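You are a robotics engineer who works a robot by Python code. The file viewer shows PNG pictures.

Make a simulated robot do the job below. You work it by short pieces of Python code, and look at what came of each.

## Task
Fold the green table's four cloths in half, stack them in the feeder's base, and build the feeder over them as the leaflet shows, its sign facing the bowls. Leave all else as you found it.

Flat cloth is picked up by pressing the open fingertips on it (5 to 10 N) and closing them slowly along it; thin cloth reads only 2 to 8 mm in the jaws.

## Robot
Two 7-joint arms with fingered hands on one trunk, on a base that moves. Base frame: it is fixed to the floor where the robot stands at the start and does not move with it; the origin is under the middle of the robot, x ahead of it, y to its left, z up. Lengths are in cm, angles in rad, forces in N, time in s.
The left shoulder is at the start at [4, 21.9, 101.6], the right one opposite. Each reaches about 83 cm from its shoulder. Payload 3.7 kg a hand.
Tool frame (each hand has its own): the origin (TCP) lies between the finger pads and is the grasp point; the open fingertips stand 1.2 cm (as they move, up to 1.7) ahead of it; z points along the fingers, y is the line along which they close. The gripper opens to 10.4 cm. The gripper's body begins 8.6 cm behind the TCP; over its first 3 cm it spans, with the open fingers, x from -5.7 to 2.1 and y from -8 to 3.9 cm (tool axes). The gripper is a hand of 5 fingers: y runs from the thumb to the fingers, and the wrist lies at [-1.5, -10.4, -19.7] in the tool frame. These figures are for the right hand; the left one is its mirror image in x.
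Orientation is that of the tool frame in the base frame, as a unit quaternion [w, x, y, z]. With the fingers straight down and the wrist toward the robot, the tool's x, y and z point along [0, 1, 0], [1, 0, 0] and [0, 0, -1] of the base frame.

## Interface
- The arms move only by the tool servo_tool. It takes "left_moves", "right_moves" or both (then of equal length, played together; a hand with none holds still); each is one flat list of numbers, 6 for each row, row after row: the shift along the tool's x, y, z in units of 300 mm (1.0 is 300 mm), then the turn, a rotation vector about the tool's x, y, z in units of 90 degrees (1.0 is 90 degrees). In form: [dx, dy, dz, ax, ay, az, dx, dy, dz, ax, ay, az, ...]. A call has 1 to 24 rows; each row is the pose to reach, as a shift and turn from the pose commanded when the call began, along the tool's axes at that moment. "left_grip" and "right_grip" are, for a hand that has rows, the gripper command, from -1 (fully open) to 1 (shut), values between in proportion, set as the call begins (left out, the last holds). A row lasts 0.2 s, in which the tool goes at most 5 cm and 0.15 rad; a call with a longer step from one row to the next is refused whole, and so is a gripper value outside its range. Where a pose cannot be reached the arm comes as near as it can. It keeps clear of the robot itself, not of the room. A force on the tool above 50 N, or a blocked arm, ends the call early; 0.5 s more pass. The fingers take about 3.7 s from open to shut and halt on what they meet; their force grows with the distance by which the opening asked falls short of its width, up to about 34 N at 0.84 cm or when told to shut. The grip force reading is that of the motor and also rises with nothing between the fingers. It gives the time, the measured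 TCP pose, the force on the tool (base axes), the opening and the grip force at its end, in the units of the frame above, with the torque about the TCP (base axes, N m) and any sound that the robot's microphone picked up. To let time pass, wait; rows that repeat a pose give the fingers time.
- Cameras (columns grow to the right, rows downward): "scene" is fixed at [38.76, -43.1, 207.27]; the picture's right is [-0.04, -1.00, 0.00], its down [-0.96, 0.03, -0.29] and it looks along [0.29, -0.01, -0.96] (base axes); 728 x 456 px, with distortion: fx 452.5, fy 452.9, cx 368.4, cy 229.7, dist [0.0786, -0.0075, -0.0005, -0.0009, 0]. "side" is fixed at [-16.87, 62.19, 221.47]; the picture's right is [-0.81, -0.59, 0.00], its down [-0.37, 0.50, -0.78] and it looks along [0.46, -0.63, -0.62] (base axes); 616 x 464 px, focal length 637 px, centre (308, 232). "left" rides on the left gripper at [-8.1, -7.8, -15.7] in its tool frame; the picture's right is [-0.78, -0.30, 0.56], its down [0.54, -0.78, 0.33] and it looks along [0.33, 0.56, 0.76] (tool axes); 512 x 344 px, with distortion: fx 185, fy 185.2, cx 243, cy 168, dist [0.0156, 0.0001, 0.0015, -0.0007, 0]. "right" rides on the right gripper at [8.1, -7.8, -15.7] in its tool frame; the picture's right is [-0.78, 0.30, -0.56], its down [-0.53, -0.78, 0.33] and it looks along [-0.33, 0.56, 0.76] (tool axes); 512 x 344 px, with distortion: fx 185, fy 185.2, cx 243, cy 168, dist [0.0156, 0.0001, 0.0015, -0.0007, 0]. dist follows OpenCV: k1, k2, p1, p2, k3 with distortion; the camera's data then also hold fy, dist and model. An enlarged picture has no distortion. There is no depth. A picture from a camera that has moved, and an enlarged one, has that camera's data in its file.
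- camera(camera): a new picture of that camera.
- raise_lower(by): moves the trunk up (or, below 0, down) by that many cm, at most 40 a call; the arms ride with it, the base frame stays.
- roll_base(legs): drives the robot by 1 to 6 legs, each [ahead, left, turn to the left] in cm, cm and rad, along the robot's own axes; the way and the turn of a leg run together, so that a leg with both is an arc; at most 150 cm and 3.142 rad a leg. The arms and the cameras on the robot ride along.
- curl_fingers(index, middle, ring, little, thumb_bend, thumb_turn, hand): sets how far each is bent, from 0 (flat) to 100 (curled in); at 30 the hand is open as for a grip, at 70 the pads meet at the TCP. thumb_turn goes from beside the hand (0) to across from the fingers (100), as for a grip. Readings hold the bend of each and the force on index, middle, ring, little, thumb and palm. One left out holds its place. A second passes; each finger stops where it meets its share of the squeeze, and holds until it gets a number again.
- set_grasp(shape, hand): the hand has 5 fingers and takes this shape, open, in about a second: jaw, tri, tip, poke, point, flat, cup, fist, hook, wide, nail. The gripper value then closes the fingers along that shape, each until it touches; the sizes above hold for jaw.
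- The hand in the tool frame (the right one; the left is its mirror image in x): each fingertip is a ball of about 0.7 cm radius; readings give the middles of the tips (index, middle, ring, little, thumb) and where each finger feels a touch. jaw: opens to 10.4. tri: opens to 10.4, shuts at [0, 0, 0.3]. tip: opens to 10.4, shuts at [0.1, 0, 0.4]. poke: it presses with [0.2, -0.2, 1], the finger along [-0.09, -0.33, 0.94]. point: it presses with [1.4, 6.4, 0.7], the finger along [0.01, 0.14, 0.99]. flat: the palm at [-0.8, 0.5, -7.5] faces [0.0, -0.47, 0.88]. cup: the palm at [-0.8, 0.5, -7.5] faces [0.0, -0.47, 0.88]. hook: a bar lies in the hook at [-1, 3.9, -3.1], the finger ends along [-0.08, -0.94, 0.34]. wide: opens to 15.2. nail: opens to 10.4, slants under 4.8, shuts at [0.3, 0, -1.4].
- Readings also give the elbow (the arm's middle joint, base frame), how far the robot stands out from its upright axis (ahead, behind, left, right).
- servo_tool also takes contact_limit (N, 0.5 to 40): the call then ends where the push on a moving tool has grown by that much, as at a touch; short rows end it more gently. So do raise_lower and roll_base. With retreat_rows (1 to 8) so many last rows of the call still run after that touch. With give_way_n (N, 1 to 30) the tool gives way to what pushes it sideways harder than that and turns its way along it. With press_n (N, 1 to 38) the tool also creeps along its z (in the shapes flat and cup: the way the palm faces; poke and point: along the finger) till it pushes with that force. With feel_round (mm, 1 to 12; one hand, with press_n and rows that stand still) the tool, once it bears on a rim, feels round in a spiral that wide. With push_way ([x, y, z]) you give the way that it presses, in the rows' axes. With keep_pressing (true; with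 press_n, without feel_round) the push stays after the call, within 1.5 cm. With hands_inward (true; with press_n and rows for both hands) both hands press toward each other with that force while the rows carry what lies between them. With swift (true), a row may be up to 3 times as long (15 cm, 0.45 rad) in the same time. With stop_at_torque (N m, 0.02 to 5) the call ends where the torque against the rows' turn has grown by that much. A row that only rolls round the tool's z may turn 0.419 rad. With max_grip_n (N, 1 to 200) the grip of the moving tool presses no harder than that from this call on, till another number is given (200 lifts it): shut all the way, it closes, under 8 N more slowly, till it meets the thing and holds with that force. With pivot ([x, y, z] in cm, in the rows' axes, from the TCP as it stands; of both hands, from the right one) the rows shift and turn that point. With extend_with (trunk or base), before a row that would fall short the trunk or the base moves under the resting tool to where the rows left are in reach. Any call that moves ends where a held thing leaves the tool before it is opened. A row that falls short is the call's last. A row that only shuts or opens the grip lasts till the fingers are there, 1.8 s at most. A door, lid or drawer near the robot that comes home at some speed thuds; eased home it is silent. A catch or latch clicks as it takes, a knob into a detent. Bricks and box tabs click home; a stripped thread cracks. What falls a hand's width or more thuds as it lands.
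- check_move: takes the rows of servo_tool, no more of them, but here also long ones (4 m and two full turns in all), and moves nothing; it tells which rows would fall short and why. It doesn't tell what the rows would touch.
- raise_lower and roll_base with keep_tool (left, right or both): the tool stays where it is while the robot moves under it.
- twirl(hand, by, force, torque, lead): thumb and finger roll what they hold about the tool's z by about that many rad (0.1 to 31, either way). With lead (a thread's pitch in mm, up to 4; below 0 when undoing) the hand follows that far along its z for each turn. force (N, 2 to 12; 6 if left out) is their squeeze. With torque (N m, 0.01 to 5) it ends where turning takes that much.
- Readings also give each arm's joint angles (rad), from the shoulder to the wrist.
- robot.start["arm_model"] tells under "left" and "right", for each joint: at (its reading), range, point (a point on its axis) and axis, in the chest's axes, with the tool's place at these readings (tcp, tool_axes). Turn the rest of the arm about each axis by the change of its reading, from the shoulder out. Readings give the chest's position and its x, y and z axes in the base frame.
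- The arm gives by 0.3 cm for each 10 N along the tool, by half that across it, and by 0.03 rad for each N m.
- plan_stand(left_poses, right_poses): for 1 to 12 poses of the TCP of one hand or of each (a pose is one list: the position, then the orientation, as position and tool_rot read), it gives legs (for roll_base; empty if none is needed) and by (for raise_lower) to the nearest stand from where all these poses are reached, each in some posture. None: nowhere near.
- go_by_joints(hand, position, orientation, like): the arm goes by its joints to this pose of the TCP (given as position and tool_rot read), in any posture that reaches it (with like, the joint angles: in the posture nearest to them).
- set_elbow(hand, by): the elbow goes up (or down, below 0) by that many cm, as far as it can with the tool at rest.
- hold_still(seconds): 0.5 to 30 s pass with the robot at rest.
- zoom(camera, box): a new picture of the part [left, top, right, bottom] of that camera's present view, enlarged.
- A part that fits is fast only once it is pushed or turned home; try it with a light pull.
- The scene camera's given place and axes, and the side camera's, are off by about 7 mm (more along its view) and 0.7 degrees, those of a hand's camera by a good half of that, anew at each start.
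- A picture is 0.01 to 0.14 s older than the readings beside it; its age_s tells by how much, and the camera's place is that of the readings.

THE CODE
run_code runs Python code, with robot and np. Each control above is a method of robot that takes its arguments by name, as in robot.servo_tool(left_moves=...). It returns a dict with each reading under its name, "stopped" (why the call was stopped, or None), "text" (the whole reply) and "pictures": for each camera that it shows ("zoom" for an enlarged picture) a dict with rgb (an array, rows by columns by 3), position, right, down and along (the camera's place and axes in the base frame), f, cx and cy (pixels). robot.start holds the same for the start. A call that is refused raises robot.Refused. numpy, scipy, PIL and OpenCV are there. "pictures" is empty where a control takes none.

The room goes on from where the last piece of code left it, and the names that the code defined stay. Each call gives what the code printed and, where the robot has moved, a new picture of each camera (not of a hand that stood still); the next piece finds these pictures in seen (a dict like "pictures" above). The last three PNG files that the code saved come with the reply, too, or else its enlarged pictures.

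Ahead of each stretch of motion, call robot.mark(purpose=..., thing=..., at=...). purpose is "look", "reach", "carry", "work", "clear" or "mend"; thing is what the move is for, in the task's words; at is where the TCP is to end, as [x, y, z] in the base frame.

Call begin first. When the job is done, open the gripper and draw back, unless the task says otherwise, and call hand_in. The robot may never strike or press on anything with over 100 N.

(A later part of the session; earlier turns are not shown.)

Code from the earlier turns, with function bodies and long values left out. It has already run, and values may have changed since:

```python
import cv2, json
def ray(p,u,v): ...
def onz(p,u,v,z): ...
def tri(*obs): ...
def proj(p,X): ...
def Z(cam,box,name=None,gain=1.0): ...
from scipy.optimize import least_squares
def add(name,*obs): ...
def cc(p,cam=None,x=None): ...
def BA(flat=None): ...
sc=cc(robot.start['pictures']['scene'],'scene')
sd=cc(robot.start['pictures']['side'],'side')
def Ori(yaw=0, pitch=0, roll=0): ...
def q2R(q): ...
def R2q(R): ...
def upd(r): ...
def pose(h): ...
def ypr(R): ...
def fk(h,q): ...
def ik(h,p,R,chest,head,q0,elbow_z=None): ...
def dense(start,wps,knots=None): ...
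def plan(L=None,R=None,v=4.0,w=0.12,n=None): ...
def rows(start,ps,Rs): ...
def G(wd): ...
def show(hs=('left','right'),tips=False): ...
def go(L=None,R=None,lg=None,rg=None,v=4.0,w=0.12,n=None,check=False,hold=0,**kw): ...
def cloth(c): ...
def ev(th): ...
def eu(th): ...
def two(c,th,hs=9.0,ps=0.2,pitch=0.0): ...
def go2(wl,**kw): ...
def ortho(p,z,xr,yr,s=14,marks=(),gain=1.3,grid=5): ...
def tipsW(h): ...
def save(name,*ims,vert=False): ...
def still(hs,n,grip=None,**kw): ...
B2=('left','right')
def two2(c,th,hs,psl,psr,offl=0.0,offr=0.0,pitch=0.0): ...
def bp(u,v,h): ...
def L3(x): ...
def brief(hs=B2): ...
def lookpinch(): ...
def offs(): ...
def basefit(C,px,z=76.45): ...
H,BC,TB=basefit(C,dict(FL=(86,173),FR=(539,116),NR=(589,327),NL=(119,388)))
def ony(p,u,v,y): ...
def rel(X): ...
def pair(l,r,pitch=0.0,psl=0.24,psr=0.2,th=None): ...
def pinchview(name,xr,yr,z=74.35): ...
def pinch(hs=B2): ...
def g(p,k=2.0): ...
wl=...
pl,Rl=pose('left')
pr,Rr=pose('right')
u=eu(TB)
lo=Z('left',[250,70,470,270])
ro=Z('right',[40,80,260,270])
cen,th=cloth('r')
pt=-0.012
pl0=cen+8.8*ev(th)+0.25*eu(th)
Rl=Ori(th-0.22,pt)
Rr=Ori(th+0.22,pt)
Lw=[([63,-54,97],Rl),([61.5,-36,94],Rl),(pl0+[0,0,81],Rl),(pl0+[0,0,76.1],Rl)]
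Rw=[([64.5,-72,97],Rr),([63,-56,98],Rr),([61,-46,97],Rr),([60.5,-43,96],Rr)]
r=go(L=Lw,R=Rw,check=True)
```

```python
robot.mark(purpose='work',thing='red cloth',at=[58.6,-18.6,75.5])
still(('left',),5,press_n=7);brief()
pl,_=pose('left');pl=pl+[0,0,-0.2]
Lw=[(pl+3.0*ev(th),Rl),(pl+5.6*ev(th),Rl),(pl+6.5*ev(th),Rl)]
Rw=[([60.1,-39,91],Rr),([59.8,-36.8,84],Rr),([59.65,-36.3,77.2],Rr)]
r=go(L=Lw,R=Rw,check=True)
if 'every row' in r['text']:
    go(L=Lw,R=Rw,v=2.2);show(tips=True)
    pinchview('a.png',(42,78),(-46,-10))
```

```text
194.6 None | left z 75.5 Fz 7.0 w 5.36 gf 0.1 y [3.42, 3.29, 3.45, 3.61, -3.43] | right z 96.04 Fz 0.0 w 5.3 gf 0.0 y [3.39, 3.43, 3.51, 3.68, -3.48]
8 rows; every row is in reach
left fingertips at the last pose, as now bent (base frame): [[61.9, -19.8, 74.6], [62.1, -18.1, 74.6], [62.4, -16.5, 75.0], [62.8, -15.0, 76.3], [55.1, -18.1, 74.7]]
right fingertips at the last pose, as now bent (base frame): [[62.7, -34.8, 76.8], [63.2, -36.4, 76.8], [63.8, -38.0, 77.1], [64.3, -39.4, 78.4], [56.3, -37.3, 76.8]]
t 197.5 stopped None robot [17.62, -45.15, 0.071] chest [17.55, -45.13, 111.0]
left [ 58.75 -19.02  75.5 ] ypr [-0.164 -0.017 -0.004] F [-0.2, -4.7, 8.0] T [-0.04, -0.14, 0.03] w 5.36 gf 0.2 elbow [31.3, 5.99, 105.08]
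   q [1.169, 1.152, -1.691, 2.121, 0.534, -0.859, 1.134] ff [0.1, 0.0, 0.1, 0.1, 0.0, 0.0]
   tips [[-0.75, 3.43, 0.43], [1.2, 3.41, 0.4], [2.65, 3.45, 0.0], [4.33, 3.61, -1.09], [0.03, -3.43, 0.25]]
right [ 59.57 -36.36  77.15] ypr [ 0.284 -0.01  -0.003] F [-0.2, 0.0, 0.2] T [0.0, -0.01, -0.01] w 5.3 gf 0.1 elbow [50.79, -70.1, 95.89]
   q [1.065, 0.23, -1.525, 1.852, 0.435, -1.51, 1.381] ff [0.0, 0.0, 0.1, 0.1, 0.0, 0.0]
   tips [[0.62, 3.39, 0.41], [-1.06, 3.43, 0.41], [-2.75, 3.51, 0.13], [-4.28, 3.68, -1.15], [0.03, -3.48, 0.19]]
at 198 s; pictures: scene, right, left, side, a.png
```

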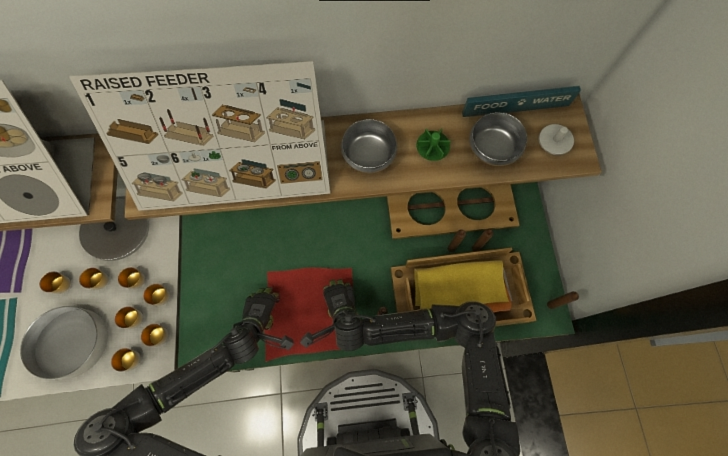

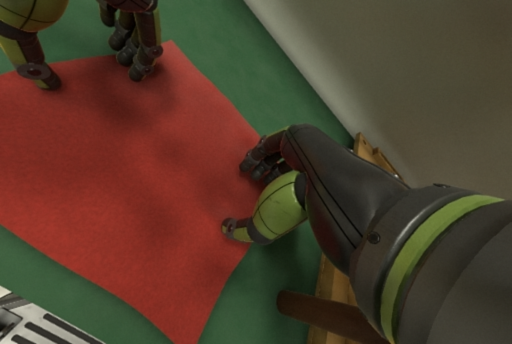

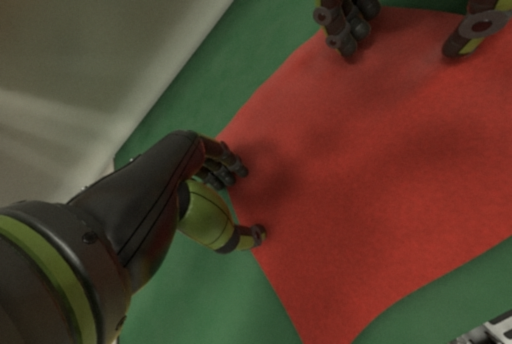

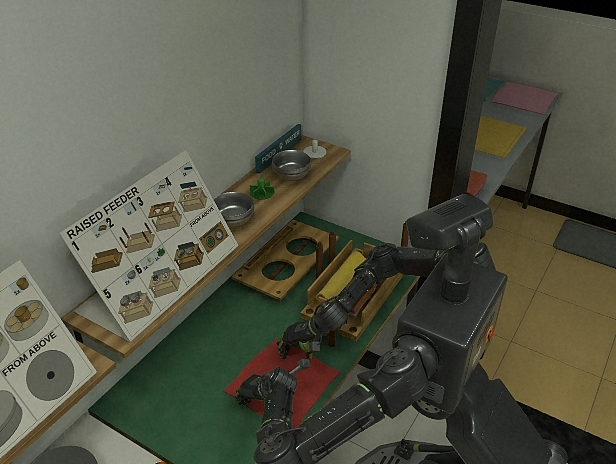

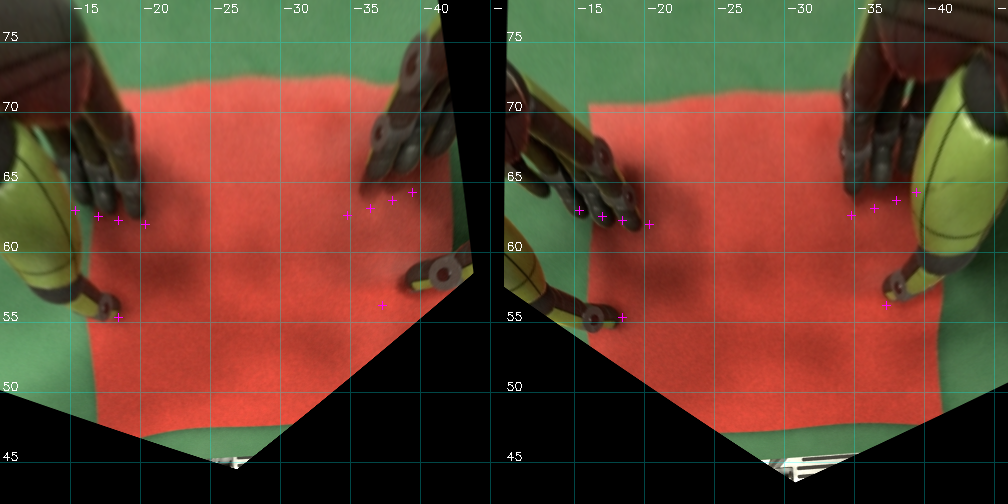

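```python
robot.mark(purpose='work',thing='red cloth',at=[59.1,-28,75.3])
pl,_=pose('left')
go(L=[(pl+[0,0,-0.15],Rl)],R=[([59.4,-36.9,75.7],Ori(th+0.22,-0.008))],v=1.0)
pinch();show(tips=True);pinchview('b.png',(42,78),(-46,-10));lookpinch()
```

```text
200.3 None | left z 75.46 Fz 8.4 w 5.46 gf 0.1 y [3.44, 3.44, 3.45, 3.61, -3.59] | right z 75.27 Fz 8.1 w 5.44 gf 0.1 y [3.39, 3.43, 3.51, 3.68, -3.48]
201.6 None | left z 75.39 Fz 8.5 w 2.51 gf 3.5 y [1.87, 1.88, 1.7, 1.82, -1.09] | right z 75.19 Fz 9.2 w 2.3 gf 2.7 y [1.55, 2.03, 1.5, 1.8, -0.69]
203.2 None | left z 75.47 Fz 6.8 w 1.36 gf 19.5 y [1.42, 1.3, 0.93, 1.13, -0.31] | right z 75.27 Fz 7.6 w 0.99 gf 20.1 y [1.41, 1.16, 0.74, 1.01, -0.18]
t 203.2 stopped None robot [17.62, -45.15, 0.071] chest [17.59, -45.06, 111.01]
left [ 58.92 -18.77  75.47] ypr [-0.149 -0.011  0.004] F [2.6, -1.5, 6.8] T [-0.06, -0.23, 0.02] w 1.36 gf 19.5 elbow [31.41, 6.0, 105.01]
   q [1.168, 1.148, -1.686, 2.119, 0.534, -0.881, 1.141] ff [0.0, 0.0, 0.1, 0.1, 0.0, 0.0]
   tips [[-0.66, 1.42, 0.28], [1.15, 1.3, 0.25], [2.79, 0.93, -0.04], [4.3, 1.13, -1.23], [-0.22, -0.31, -0.16]]
right [ 59.72 -36.64  75.27] ypr [ 0.284 -0.019  0.002] F [3.9, 1.0, 7.6] T [0.08, -0.11, -0.03] w 0.99 gf 20.1 elbow [50.1, -70.61, 94.9]
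   q [1.028, 0.244, -1.543, 1.836, 0.382, -1.468, 1.388] ff [0.0, 0.1, 0.0, 0.0, 0.0, 0.0]
   tips [[0.58, 1.41, 0.41], [-1.09, 1.16, 0.32], [-2.84, 0.74, 0.02], [-4.2, 1.01, -1.19], [0.17, -0.18, -0.1]]
at 203 s; pictures: scene, right, left, side, b.png, a.png
```

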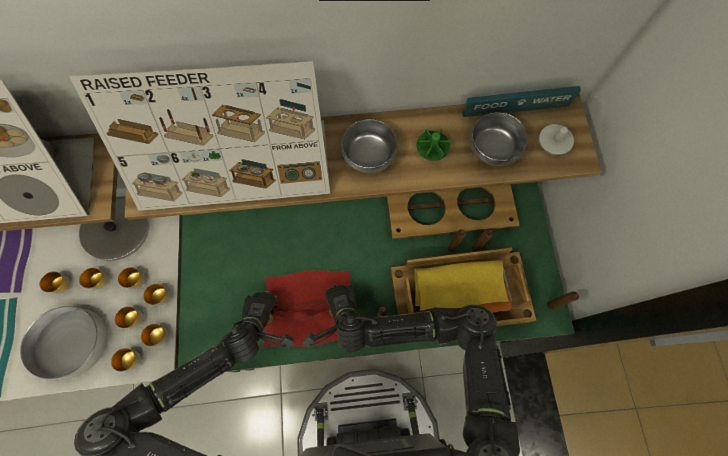

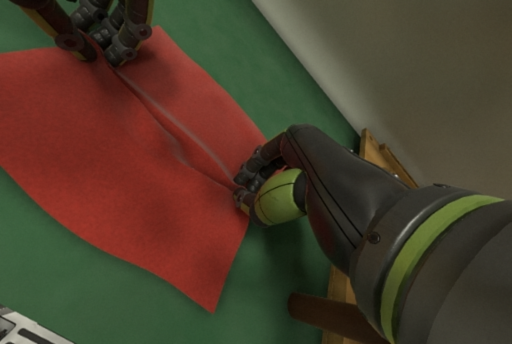

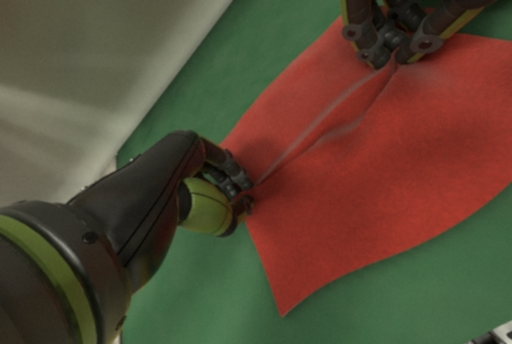

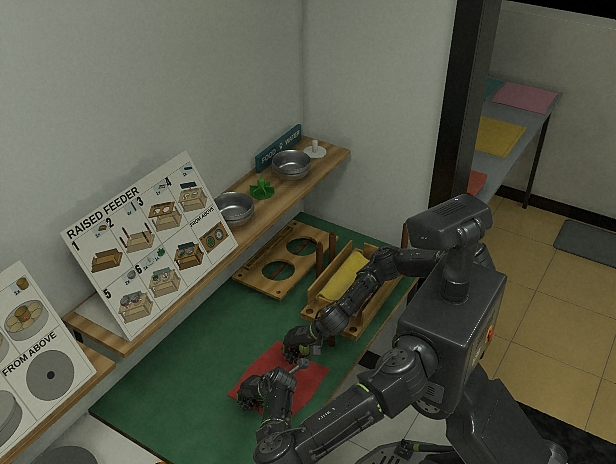

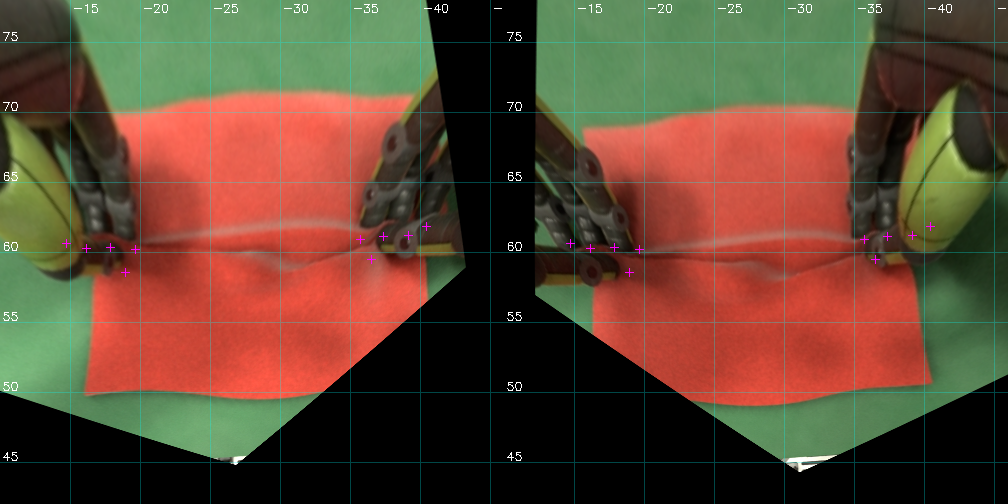

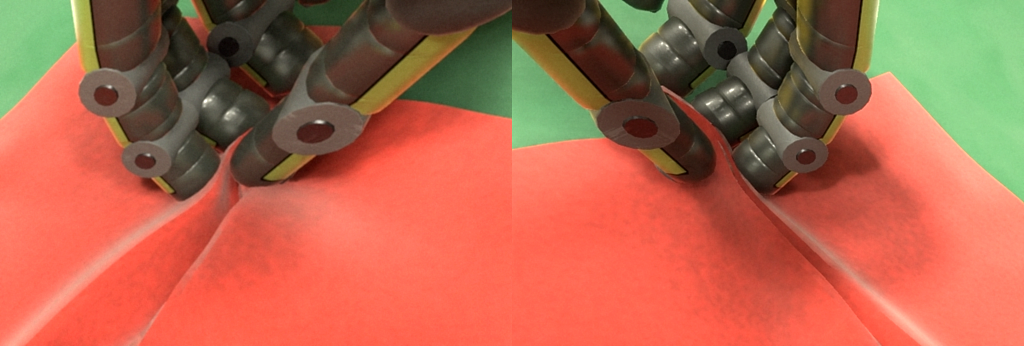

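```python
o=offs();K=dict(hs=8.8,psl=0.22,psr=0.22,offl=o['left'],offr=o['right']);print(K)
robot.mark(purpose='work',thing='red cloth',at=[64,-30,98])
wl=[two2([59.9,-27.6,80],0.06,**K),two2([61,-27.8,89],0.07,**K),two2([64,-30,98],0.08,**K)]
r=go2(wl,check=True)
if 'every row' in r['text']:
    go2(wl,v=2.8);show(tips=True)
sa=Z('side',[235,285,345,385],'c.png',1.8)
c=Z('scene',[400,245,540,335],'b.png',1.5)
a=Z('left',[230,20,470,260]);b=Z('right',[30,30,270,270]);save('a.png',g(a,1.8),g(b,1.8))
```

```text
{'hs': 8.8, 'psl': 0.22, 'psr': 0.22, 'offl': 0.5249999999999999, 'offr': 0.5525}
8 rows; every row is in reach
left fingertips at the last pose, as now bent (base frame): [[63.9, -22.0, 97.2], [64.1, -20.3, 97.2], [63.9, -18.6, 97.5], [64.3, -17.1, 98.7], [62.3, -21.3, 97.6]]
right fingertips at the last pose, as now bent (base frame): [[65.3, -38.0, 97.2], [65.5, -39.8, 97.3], [65.8, -41.5, 97.6], [66.4, -42.7, 98.8], [63.9, -38.9, 97.7]]
t 206.6 stopped None robot [17.62, -45.15, 0.071] chest [17.68, -45.02, 111.06]
left [ 62.67 -21.17  97.56] ypr [-0.14   0.005  0.004] F [-0.7, -0.7, -0.1] T [-0.06, -0.11, -0.01] w 0.51 gf 20.4 elbow [35.19, 4.81, 112.68]
   q [1.648, 1.059, -1.433, 2.117, 1.218, -1.309, 0.888] ff [0.1, 0.0, 0.0, 0.0, 0.0, 0.0]
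   tips [[-0.62, 1.18, 0.43], [1.18, 1.12, 0.41], [2.77, 0.46, -0.05], [4.17, 0.58, -1.17], [-0.12, -0.5, 0.04]]
right [ 64.18 -39.04  97.5 ] ypr [ 0.301  0.015 -0.003] F [-0.3, 1.1, 0.0] T [-0.01, -0.02, -0.02] w 0.48 gf 20.3 elbow [54.23, -70.79, 106.59]
   q [1.4, 0.257, -1.169, 1.859, 0.881, -1.744, 1.145] ff [0.0, 0.0, 0.1, 0.0, 0.1, 0.1]
   tips [[0.69, 1.4, 0.56], [-1.16, 0.95, 0.34], [-2.78, 0.49, -0.01], [-4.35, 0.61, -1.21], [0.24, -0.22, 0.04]]
at 207 s; pictures: scene, right, left, side, c.png, b.png, a.png
```

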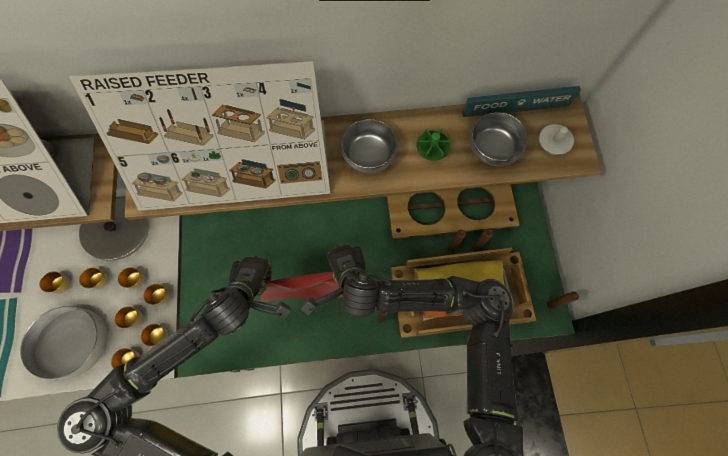

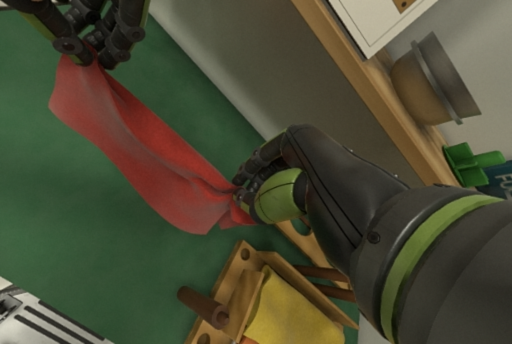

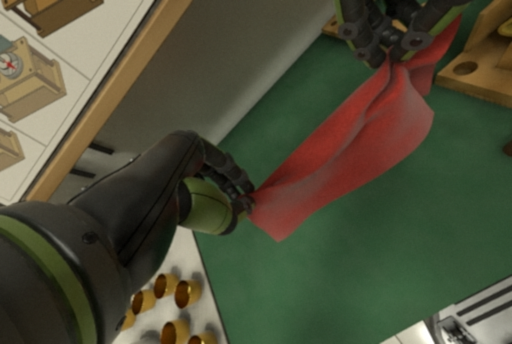

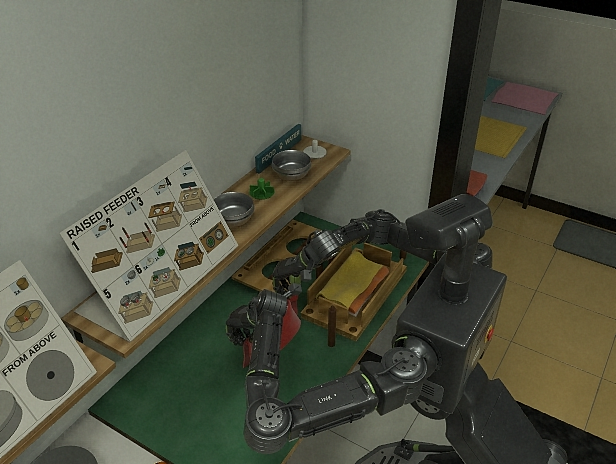

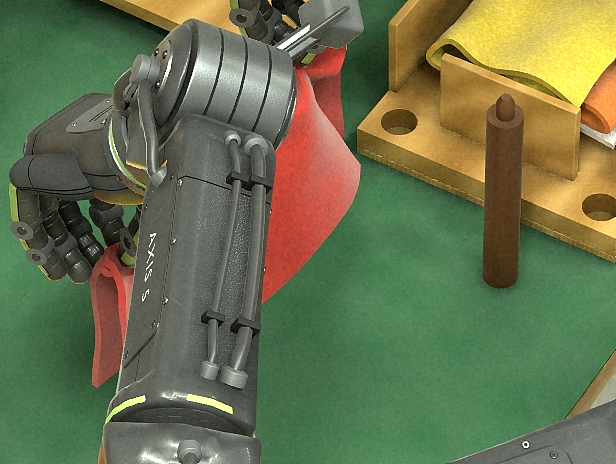

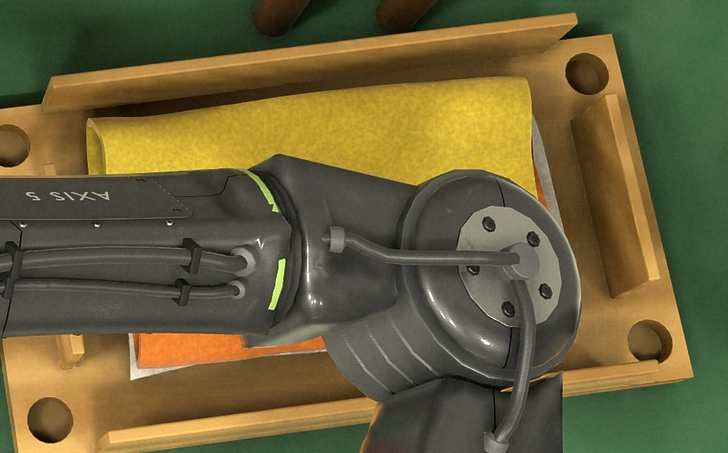

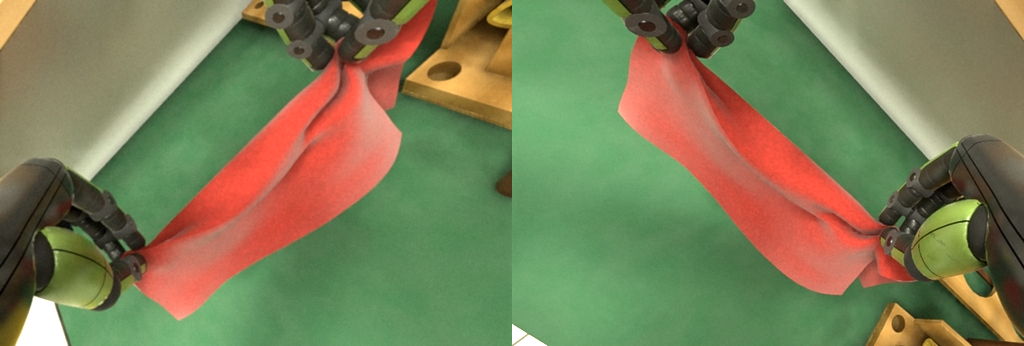

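```python
robot.mark(purpose='carry',thing='red cloth',at=L3(bp(4,0,7)))
K=dict(hs=8.7,psl=0.24,psr=0.2,offl=offs()['left'],offr=offs()['right'])
def pr2(u,h,dv=-0.2,hs=8.7): return pair((u,hs+dv,h),(u,-hs+dv,h))
carry=[two2([65,-46,100],TB,**K),two2([62,-62,100.5],TB,**K),pr2(-7.5,21.5),pr2(-9.5,17)]
lay=[pr2(-7,14.2),pr2(-3,12.4),pr2(0.5,10.4),pr2(3,8.4),pr2(4.0,7.2)]
r=go2(carry+lay,check=True)
if 'every row' in r['text']:
    go2(carry,v=3.8);go2(lay,v=1.4);show()
sa=Z('side',[300,240,390,330],'c.png',1.8)
c=Z('scene',[380,230,560,345],'b.png',1.5)
save('a.png',*([ortho(cc(robot.camera(camera=h)['pictures'][h],h),80.6,(48,76),(-93,-51),s=13,gain=1.8) for h in('left','right')]))
```

```text
23 rows; every row is in reach
left fingertips at the last pose, as now bent (base frame): [[66.2, -64.1, 83.4], [66.3, -62.3, 83.4], [66.0, -60.7, 83.8], [66.3, -59.2, 85.0], [64.6, -63.3, 83.7]]
right fingertips at the last pose, as now bent (base frame): [[67.8, -79.7, 83.4], [67.9, -81.6, 83.5], [68.0, -83.3, 83.9], [68.6, -84.7, 85.1], [66.5, -80.6, 83.9]]
t 215.9 stopped None robot [17.62, -45.15, 0.071] chest [17.65, -45.48, 111.07]
left [ 65.02 -63.25  83.96] ypr [-0.147  0.003  0.005] F [-1.1, 0.0, 0.0] T [-0.02, -0.13, 0.01] w 0.5 gf 20.4 elbow [50.1, -31.11, 105.49]
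   q [1.384, -0.265, -1.611, 1.278, 0.761, -1.395, 1.401] ff [0.1, 0.0, 0.1, 0.1, 0.0, 0.0]
right [ 66.55 -80.61  83.93] ypr [ 0.295  0.007 -0.   ] F [-0.3, -0.1, 0.0] T [0.01, -0.03, -0.01] w 0.48 gf 19.4 elbow [30.81, -97.4, 108.2]
   q [0.951, 1.429, -1.126, 1.888, 1.248, -0.817, 0.311] ff [0.0, 0.0, 0.0, 0.0, 0.0, 0.1]
at 216 s; pictures: scene, right, left, side, c.png, b.png, a.png
```

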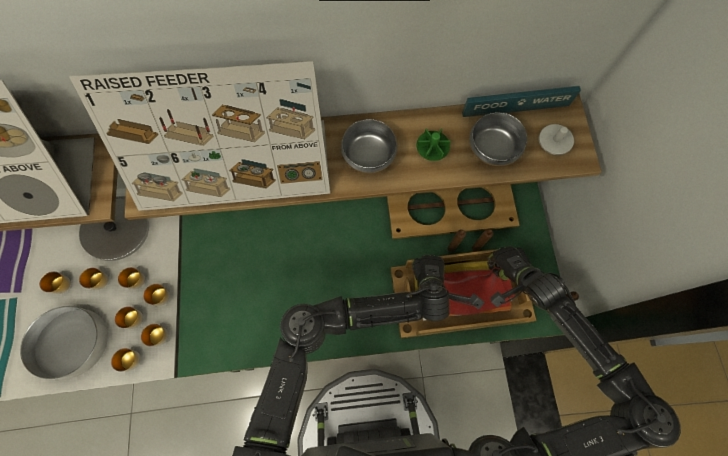

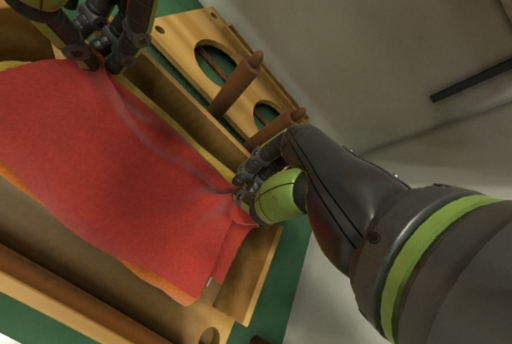

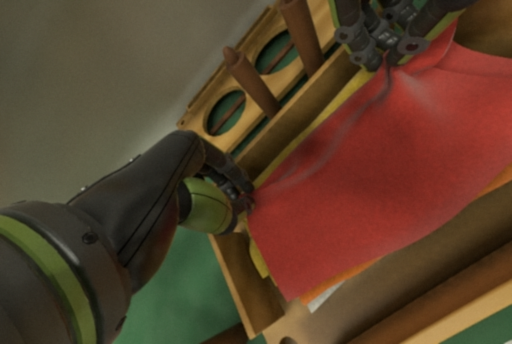

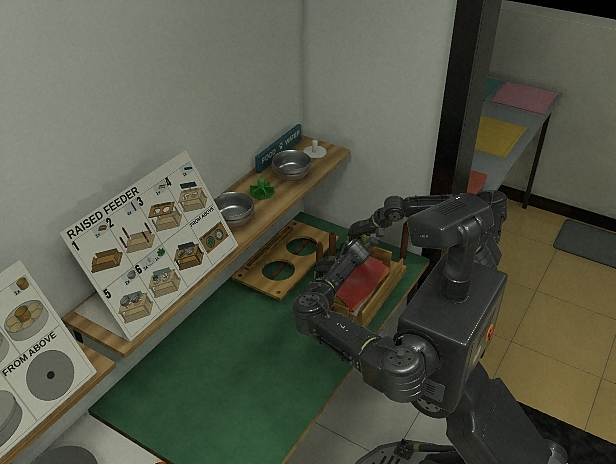

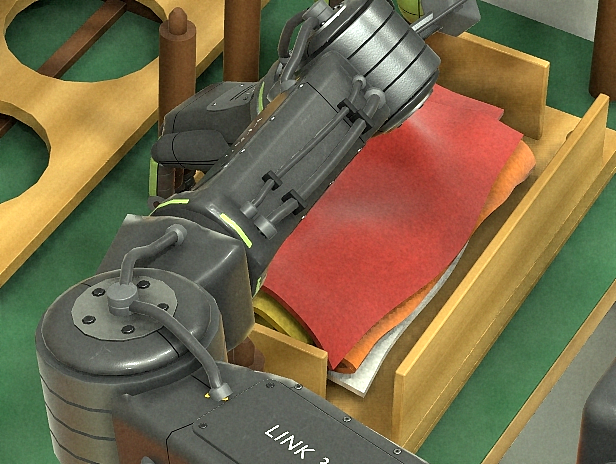

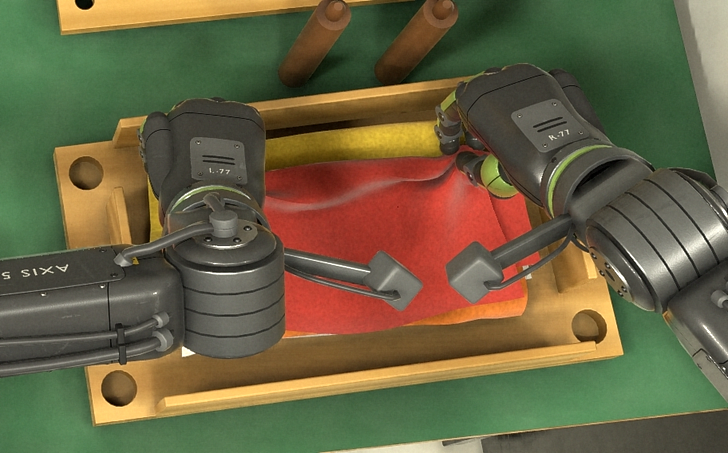

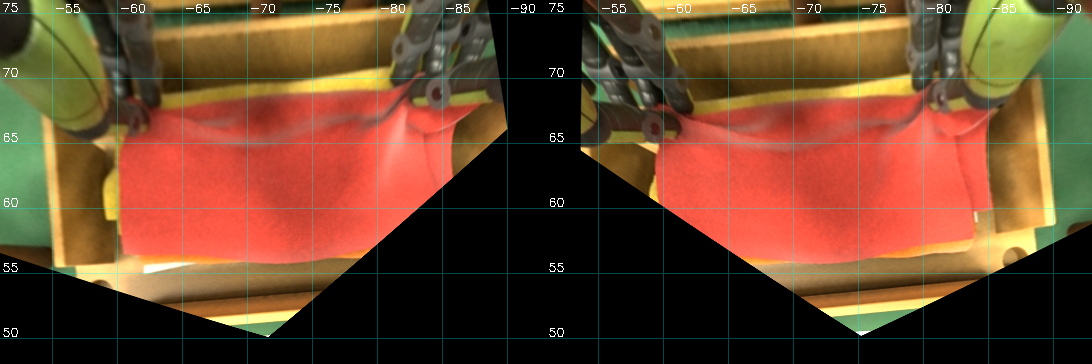

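```python
pl,Rl=pose('left');pr,Rr=pose('right');u=eu(TB)
go(L=[(pl+0.4*u+[0,0,-0.3],Rl)],R=[(pr+1.0*u+[0,0,-0.1],Rr)],v=0.6)
robot.mark(purpose='clear',thing='red cloth',at=L3(bp(2,0,18)))
still(B2,3,grip=G(2.4));brief()
pl,Rl=pose('left');pr,Rr=pose('right')
go(L=[(pl+0.9*u+[0,0,2.5],Rl),(bp(2,9,18),Ori(TB-0.22))],R=[(pr+0.5*u+[0,0,2.5],Rr),(bp(2,-8.8,18),Ori(TB+0.22))],v=2.5);show()
lo=Z('left',[250,70,470,270]);ro=Z('right',[40,80,260,270]);save('c.png',g(lo,1.8),g(ro,1.8))
save('a.png',*([ortho(cc(robot.camera(camera=h)['pictures'][h],h),81,(48,76),(-93,-51),s=13,gain=1.6) for h in('left','right')]))
```

```text
218.2 None | left z 83.64 Fz 0.0 w 2.4 gf 0.0 y [1.91, 2.05, 2.06, 2.25, -2.02] | right z 83.88 Fz 0.2 w 2.53 gf 0.0 y [1.87, 1.88, 2.06, 2.18, -1.93]
t 220.1 stopped None robot [17.62, -45.15, 0.071] chest [17.64, -45.48, 111.12]
left [ 63.32 -63.07  94.43] ypr [-0.129  0.003 -0.   ] F [-0.7, 0.0, -0.1] T [0.0, -0.11, 0.01] w 2.4 gf 0.1 elbow [50.69, -30.7, 112.29]
   q [1.602, -0.253, -1.497, 1.375, 0.951, -1.541, 1.419] ff [0.1, 0.1, 0.0, 0.0, 0.1, 0.1]
right [ 64.95 -80.81  94.5 ] ypr [ 0.311 -0.006  0.005] F [-0.1, 0.0, -0.1] T [0.0, -0.01, -0.01] w 2.53 gf 0.0 elbow [29.0, -97.89, 110.51]
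   q [1.107, 1.506, -0.977, 1.963, 1.45, -1.063, 0.237] ff [0.0, 0.0, 0.1, 0.1, 0.1, 0.0]
at 220 s; pictures: scene, right, left, side, c.png, a.png
```

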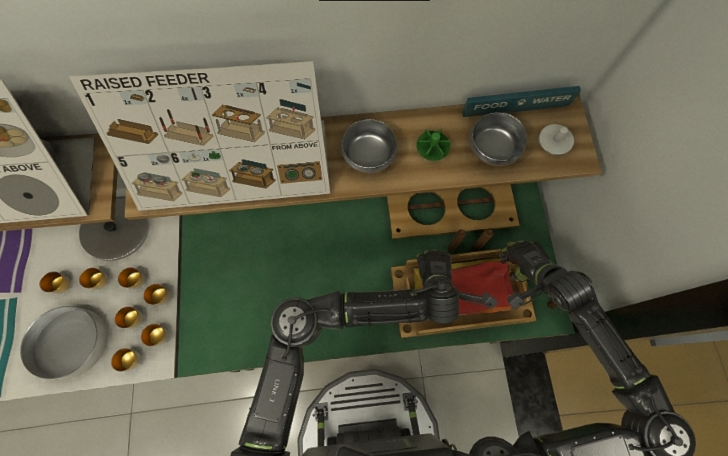

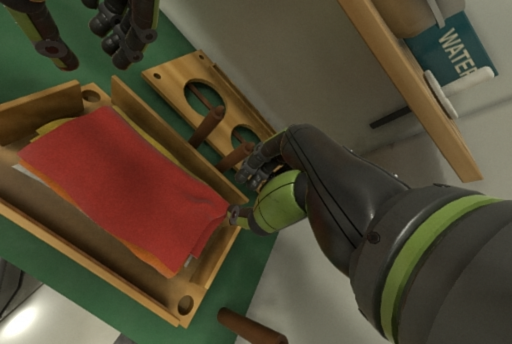

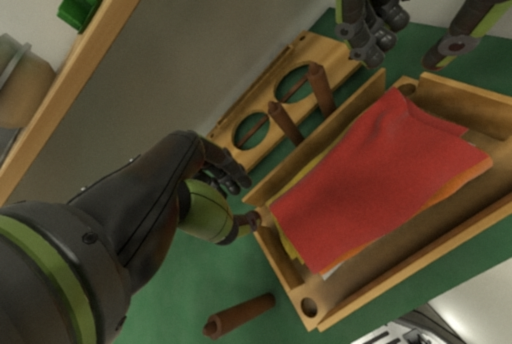

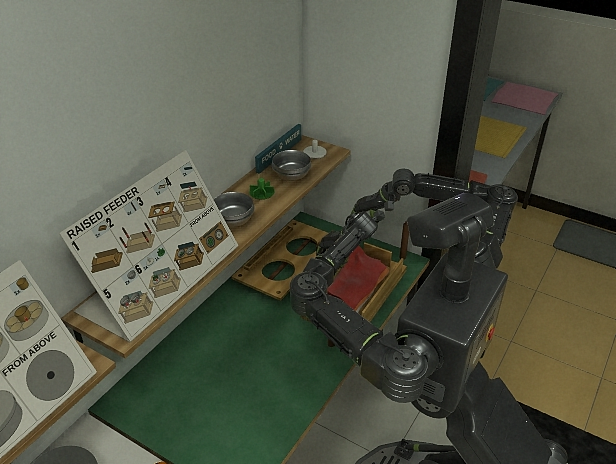

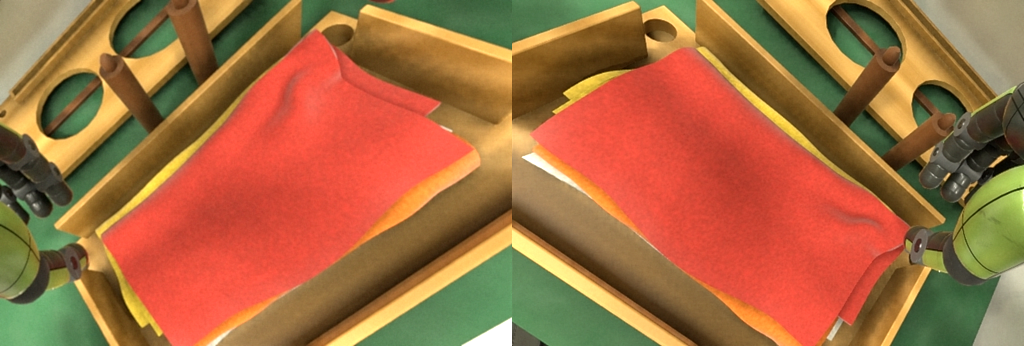

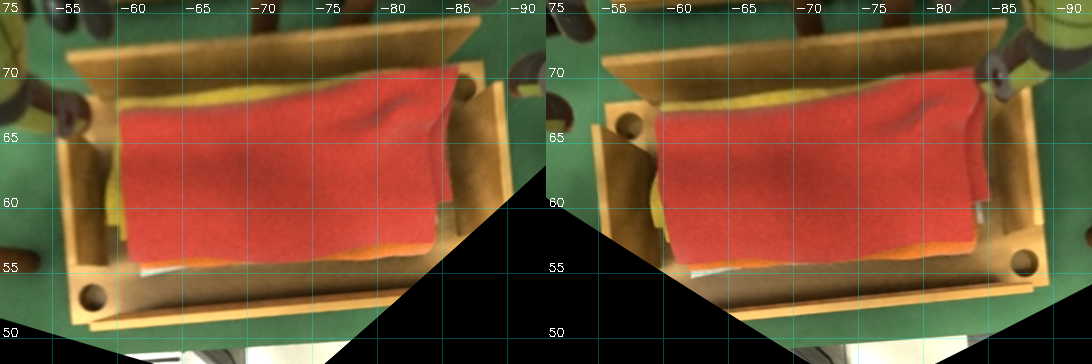

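```python
a=Z('left',[370,70,510,200],'a.png',1.9);b=Z('right',[140,170,270,300],'b.png',1.9)
c=Z('scene',[470,250,530,322],'c.png',1.6)
```

```text
at 220 s; pictures: a.png, b.png, c.png
```

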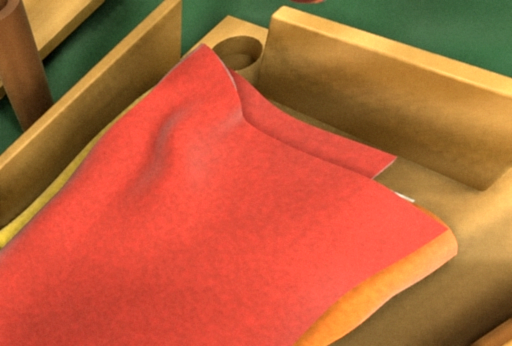

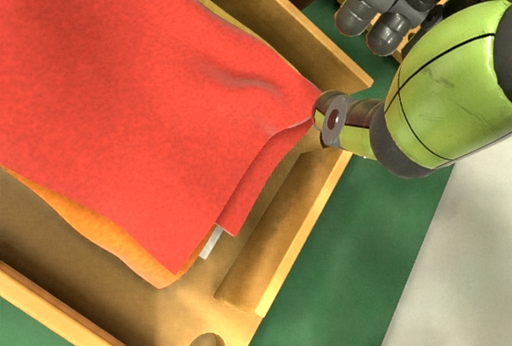

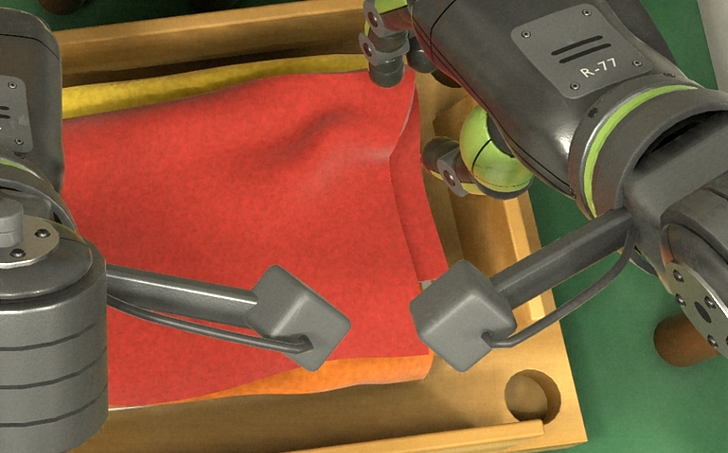

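```python
A_=cc(a,'left');B_=cc(b,'right');C=cc(c,'scene')
t,e=tri((A_,450,227),(B_,176,275),(C,429,354));print(rel(t),e)
bt,e=tri((A_,396,157),(B_,236,236),(C,444,274));print(rel(bt),e,np.linalg.norm(t-bt))
f,e=tri((A_,202,43),(C,415,72));print('fold corner',rel(f),e)
p1z=Z('left',[190,275,290,344],'a.png',2.2)
sa=Z('side',[305,295,365,352],'b.png',1.8)
sb=Z('side',[305,222,365,285],'c.png',1.8)
```

```text
[ -6.03  -10.655   6.55 ] [0.03, 0.1, 0.09]
[ -3.079 -11.924   7.044] [0.12, 0.12, 0.22] 3.2496608204650523
fold corner [  5.497 -12.168   8.568] [0.18, 0.18]
at 220 s; pictures: a.png, b.png, c.png
```

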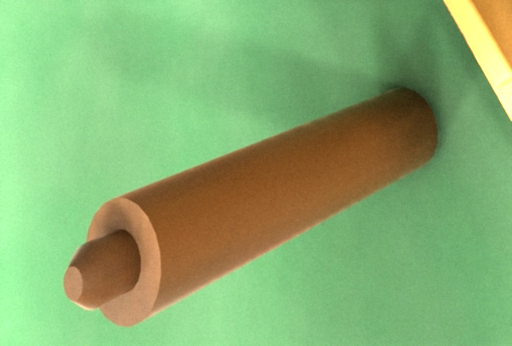

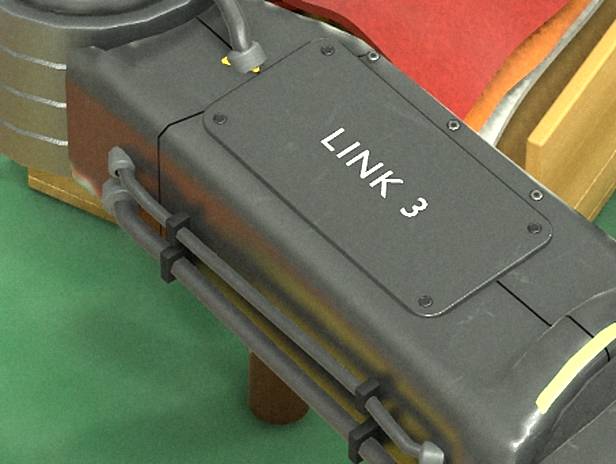

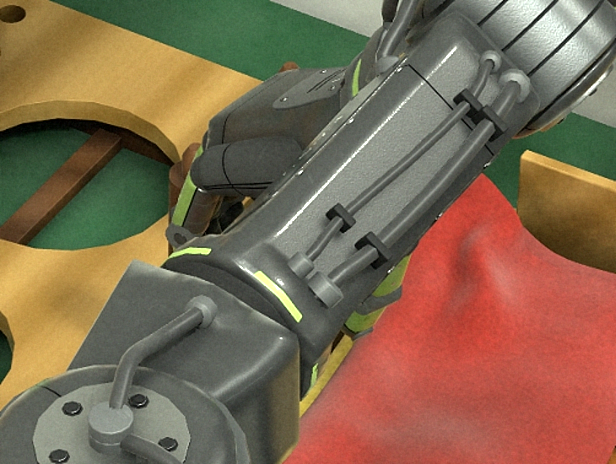

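```python
rp=Z('right',[175,90,275,190],'a.png',2.2)
lp=Z('left',[255,50,355,150],'b.png',2.2)
rh=Z('right',[160,270,310,344],'c.png',2.2)
```

```text
at 220 s; pictures: a.png, b.png, c.png
```

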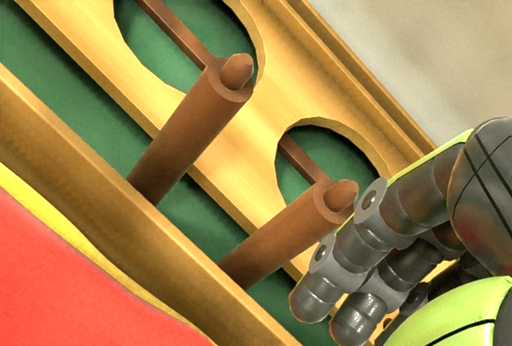

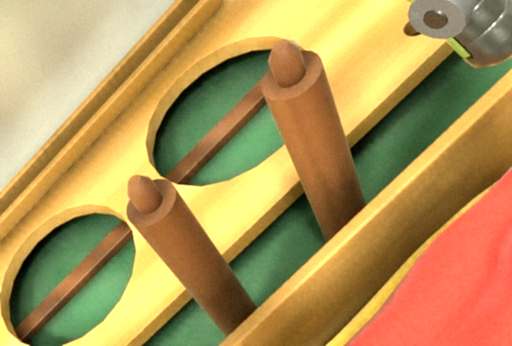

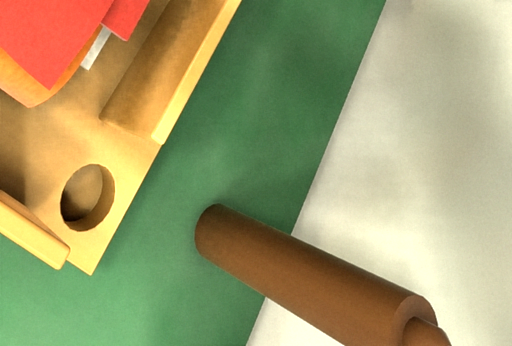

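```python
def circ(p,pts,z,r=None):
    X=np.array([onz(p,u,v,z)[:2] for u,v in pts])
    f=lambda w: np.linalg.norm(X-w[:2],axis=1)-(w[2] if r is None else r)
    s=least_squares(f,np.append(X.mean(0),1.2));return s.x,np.abs(s.fun).max()
P1=cc(p1z,'left');RH=cc(rh,'right');RP=cc(rp,'right');LP=cc(lp,'left')
print('p1 base',circ(P1,[(400,87),(421,96),(434,118),(437,145),(431,160)],74.4))
for z in (88,88.5,89): print('p1 shoulder',z,circ(P1,[(89,232),(104,206),(122,197),(146,213),(160,260),(155,305),(130,326),(110,320)],z))
for z in (89.5,90,90.5): print('p1 tip',z,onz(P1,73,283,z))
print('p2 base',circ(RH,[(218,204),(203,213),(195,235),(200,253)],74.05))
print('hole NR',circ(RH,[(98,164),(114,183),(107,213),(80,231),(61,209),(72,175)],76.45))
print('p4 tip',tri((RP,247,65),(LP,137,182)),'p3 tip',tri((RP,353,190),(LP,281,46)))
print('p4 shoulder',tri((RP,229,79),(LP,152,204)),'p3 shoulder',tri((RP,334,201),(LP,292,76)))
print('table right edge',onz(RH,385,0,74.05),onz(RH,246,344,74.05))
sb=Z('side',[270,170,440,298],'a.png',1.8)
w=Z('scene',[520,150,640,350],'b.png',1.5)
```

```text
p1 base (array([ 56.012, -49.42 ,   1.229]), np.float64(0.012355132838431704))
p1 shoulder 88 (array([ 56.138, -48.363,   1.238]), np.float64(0.04386306545812979))
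p1 shoulder 88.5 (array([ 56.111, -48.838,   1.21 ]), np.float64(0.042885134356853705))
p1 shoulder 89 (array([ 56.084, -49.314,   1.183]), np.float64(0.04190720326578967))
p1 tip 89.5 [ 56.175 -48.152  89.5  ]
p1 tip 90 [ 56.145 -48.666  90.   ]
p1 tip 90.5 [ 56.115 -49.181  90.5  ]
p2 base (array([ 58.637, -97.682,   1.154]), np.float64(0.006297390880563469))
hole NR (array([ 55.995, -89.732,   1.23 ]), np.float64(0.026103027196095363))
p4 tip (array([ 74.593, -71.386,  91.647]), [0.15, 0.15]) p3 tip (array([ 74.187, -78.101,  92.049]), [0.17, 0.17])
p4 shoulder (array([ 74.009, -71.292,  90.836]), [0.1, 0.1]) p3 shoulder (array([ 73.937, -77.979,  90.911]), [0.09, 0.09])
table right edge [  75.476 -100.746   74.05 ] [  56.011 -102.329   74.05 ]
at 220 s; pictures: a.png, b.png
```

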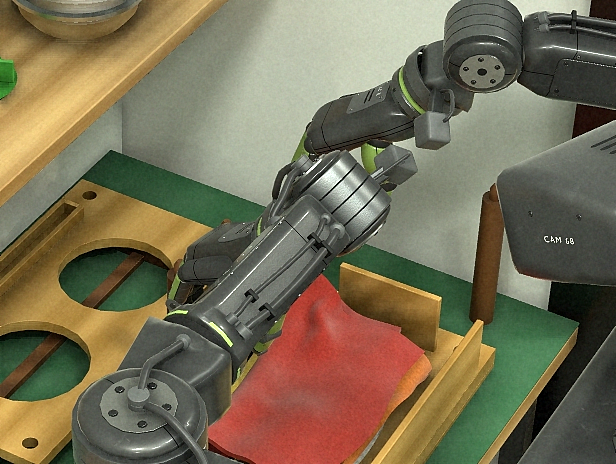

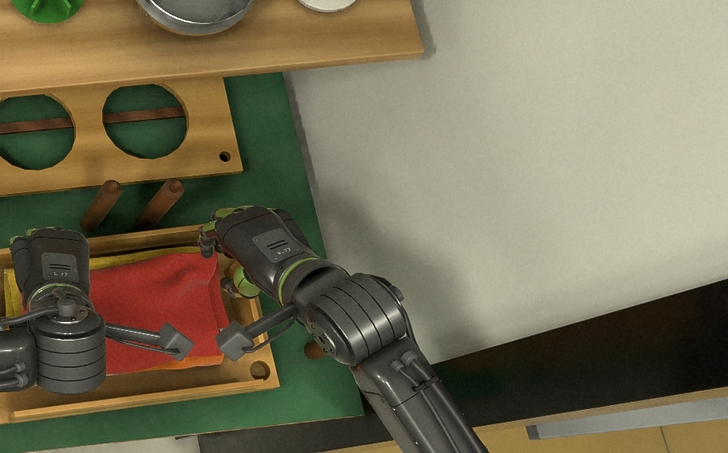

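```python
def vline(*obs):
    A=[];b=[]
    for p,u,v in obs:
        o,d=ray(p,u,v);n=np.array([-d[1],d[0]]);n/=np.linalg.norm(n);A.append(n);b.append(n@o[:2])
    return np.linalg.lstsq(np.array(A),np.array(b),rcond=None)[0]
W=cc(w,'scene');SB=cc(sb,'side')
print('door frame edge',vline((W,440,362),(W,720,282),(SB,579,20),(SB,574,130)))
print('room corner',vline((sc,592,96),(sc,668,4),(SB,122,100),(SB,124,150)))
print('frame inner edge',vline((W,380,445),(W,720,372),(sd,468,60),(sd,430,300)), vline((W,380,445),(W,720,372),(sd,485,30),(sd,455,210)))
print('table corners',onz(W,363,415,74.1),onz(SB,577,323,74.1),onz(SB,110,151,74.1))
```

```text
door frame edge [  53.443 -100.984]
room corner [ 106.574 -103.456]
frame inner edge [ 46.768 -99.308] [  48.673 -113.781]
table corners [  50.506 -102.568   74.1  ] [  50.462 -102.374   74.1  ] [104.706 -98.547  74.1  ]
at 220 s; pictures: none, as the robot has not moved
```

```python
print('R p3',onz(RP,334,201,88.75),onz(RP,353,190,90.35),'p4',onz(RP,229,79,88.75),onz(RP,247,65,90.35))
print('L p3',onz(LP,292,76,89.1),'p4',onz(LP,152,204,89.1))
Rs=cc(seen['right'],'right');Ls=cc(seen['left'],'left')
print('R holes NR',onz(Rs,186,305,76.45),'FL',onz(Rs,91,96,76.45))
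print('L holes NL',onz(Ls,309,307,76.8),'FR',onz(Ls,407,90,76.8))
print(H)
```

```text
R p3 [ 75.963 -78.211  88.75 ] [ 75.746 -78.298  90.35 ] p4 [ 75.951 -70.826  88.75 ] [ 75.76  -71.105  90.35 ]
L p3 [ 75.838 -78.782  89.1  ] p4 [ 75.847 -71.444  89.1  ]
R holes NR [ 56.027 -89.773  76.45 ] FL [ 68.17  -54.581  76.45 ]
L holes NL [ 52.815 -56.54   76.8  ] FR [ 71.063 -88.993  76.8  ]
{'FL': array([ 68.369, -54.657,  76.45 ]), 'FR': array([ 71.534, -88.308,  76.45 ]), 'NR': array([ 56.014, -89.766,  76.45 ]), 'NL': array([ 52.904, -56.11 ,  76.45 ])}
at 220 s; pictures: none, as the robot has not moved
```

```python
RLp=Ori(-0.4);RRp=Ori(0.03)
def tcp_for(h,R,pt,off=(0.25,0.1)):
    s=1 if h=='left' else -1
    return np.array(pt,float)-R.apply([s*off[0],off[1],0])
gl=tcp_for('left',RLp,[56.03,-49.45,86.7]);gr=tcp_for('right',RRp,[75.95,-78.25,86.35])
robot.mark(purpose='reach',thing='posts',at=L3(gr))
Lw=[(gl+[0.5,-1,8],RLp),(gl+[0,0,5],RLp),(gl,RLp)];Rw=[(gr+[-1.2,0,7.6],RRp),(gr+[0,0,5],RRp),(gr,RRp)]
r=go(L=Lw,R=Rw,check=True)
if 'every row' in r['text']:
    go(L=Lw,R=Rw,lg=G(5.2),rg=G(5.2),v=2.6);show(tips=True)
def drawpost(p,im,xy,z0,col=(0,255,255),R=None):
    t=np.linspace(0,2*np.pi,60)
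    for z,r in ((0,1.17),(14.7,1.17),(16.3,0.25)):
        uv=proj(p,np.stack([xy[0]+r*np.cos(t),xy[1]+r*np.sin(t),np.full(60,z0+z)],1))
        cv2.polylines(im,[np.round(uv*8).astype(np.int32)],True,col,1,cv2.LINE_AA,3)
a=Z('left',[190,130,340,280]);b=Z('right',[170,130,320,280])
ia=np.ascontiguousarray(g(a,2));ib=np.ascontiguousarray(g(b,2))
drawpost(cc(a,'left'),ia,[56.03,-49.45],74.4);drawpost(cc(b,'right'),ib,[75.95,-78.25],74.05);save('a.png',ia,ib)
```

```text
8 rows; every row is in reach
left fingertips at the last pose, as now bent (base frame): [[57.4, -51.0, 86.2], [58.1, -49.4, 86.2], [58.7, -47.9, 86.6], [59.5, -46.5, 87.8], [54.0, -48.9, 86.3]]
right fingertips at the last pose, as now bent (base frame): [[77.7, -77.3, 85.9], [77.8, -79.0, 85.9], [77.9, -80.6, 86.3], [78.2, -82.2, 87.5], [73.8, -78.0, 86.0]]
t 223.1 stopped None robot [17.62, -45.15, 0.071] chest [17.69, -45.34, 111.16]
left [ 55.85 -49.6   86.66] ypr [-0.394 -0.004 -0.001] F [-0.6, 0.0, 0.1] T [-0.01, -0.08, 0.02] w 5.09 gf 0.0 elbow [50.4, -15.01, 107.58]
   q [1.461, 0.25, -1.639, 2.089, 0.784, -1.431, 1.436] ff [0.1, 0.0, 0.0, 0.0, 0.0, 0.0]
   tips [[-0.63, 3.25, 0.43], [1.1, 3.24, 0.46], [2.76, 3.45, 0.06], [4.33, 3.62, -1.16], [0.05, -3.38, 0.37]]
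right [ 75.89 -77.94  86.28] ypr [ 0.037  0.003 -0.006] F [-0.1, 0.0, 0.4] T [-0.01, 0.01, -0.01] w 5.15 gf 0.1 elbow [39.4, -93.13, 104.4]
   q [1.068, 1.098, -1.051, 1.642, 1.012, -1.098, 0.579] ff [0.0, 0.0, 0.1, 0.0, 0.0, 0.0]
   tips [[0.56, 3.24, 0.36], [-1.07, 3.21, 0.42], [-2.81, 3.41, -0.01], [-4.31, 3.63, -1.1], [-0.01, -3.42, 0.26]]
at 223 s; pictures: scene, right, left, side, a.png
```

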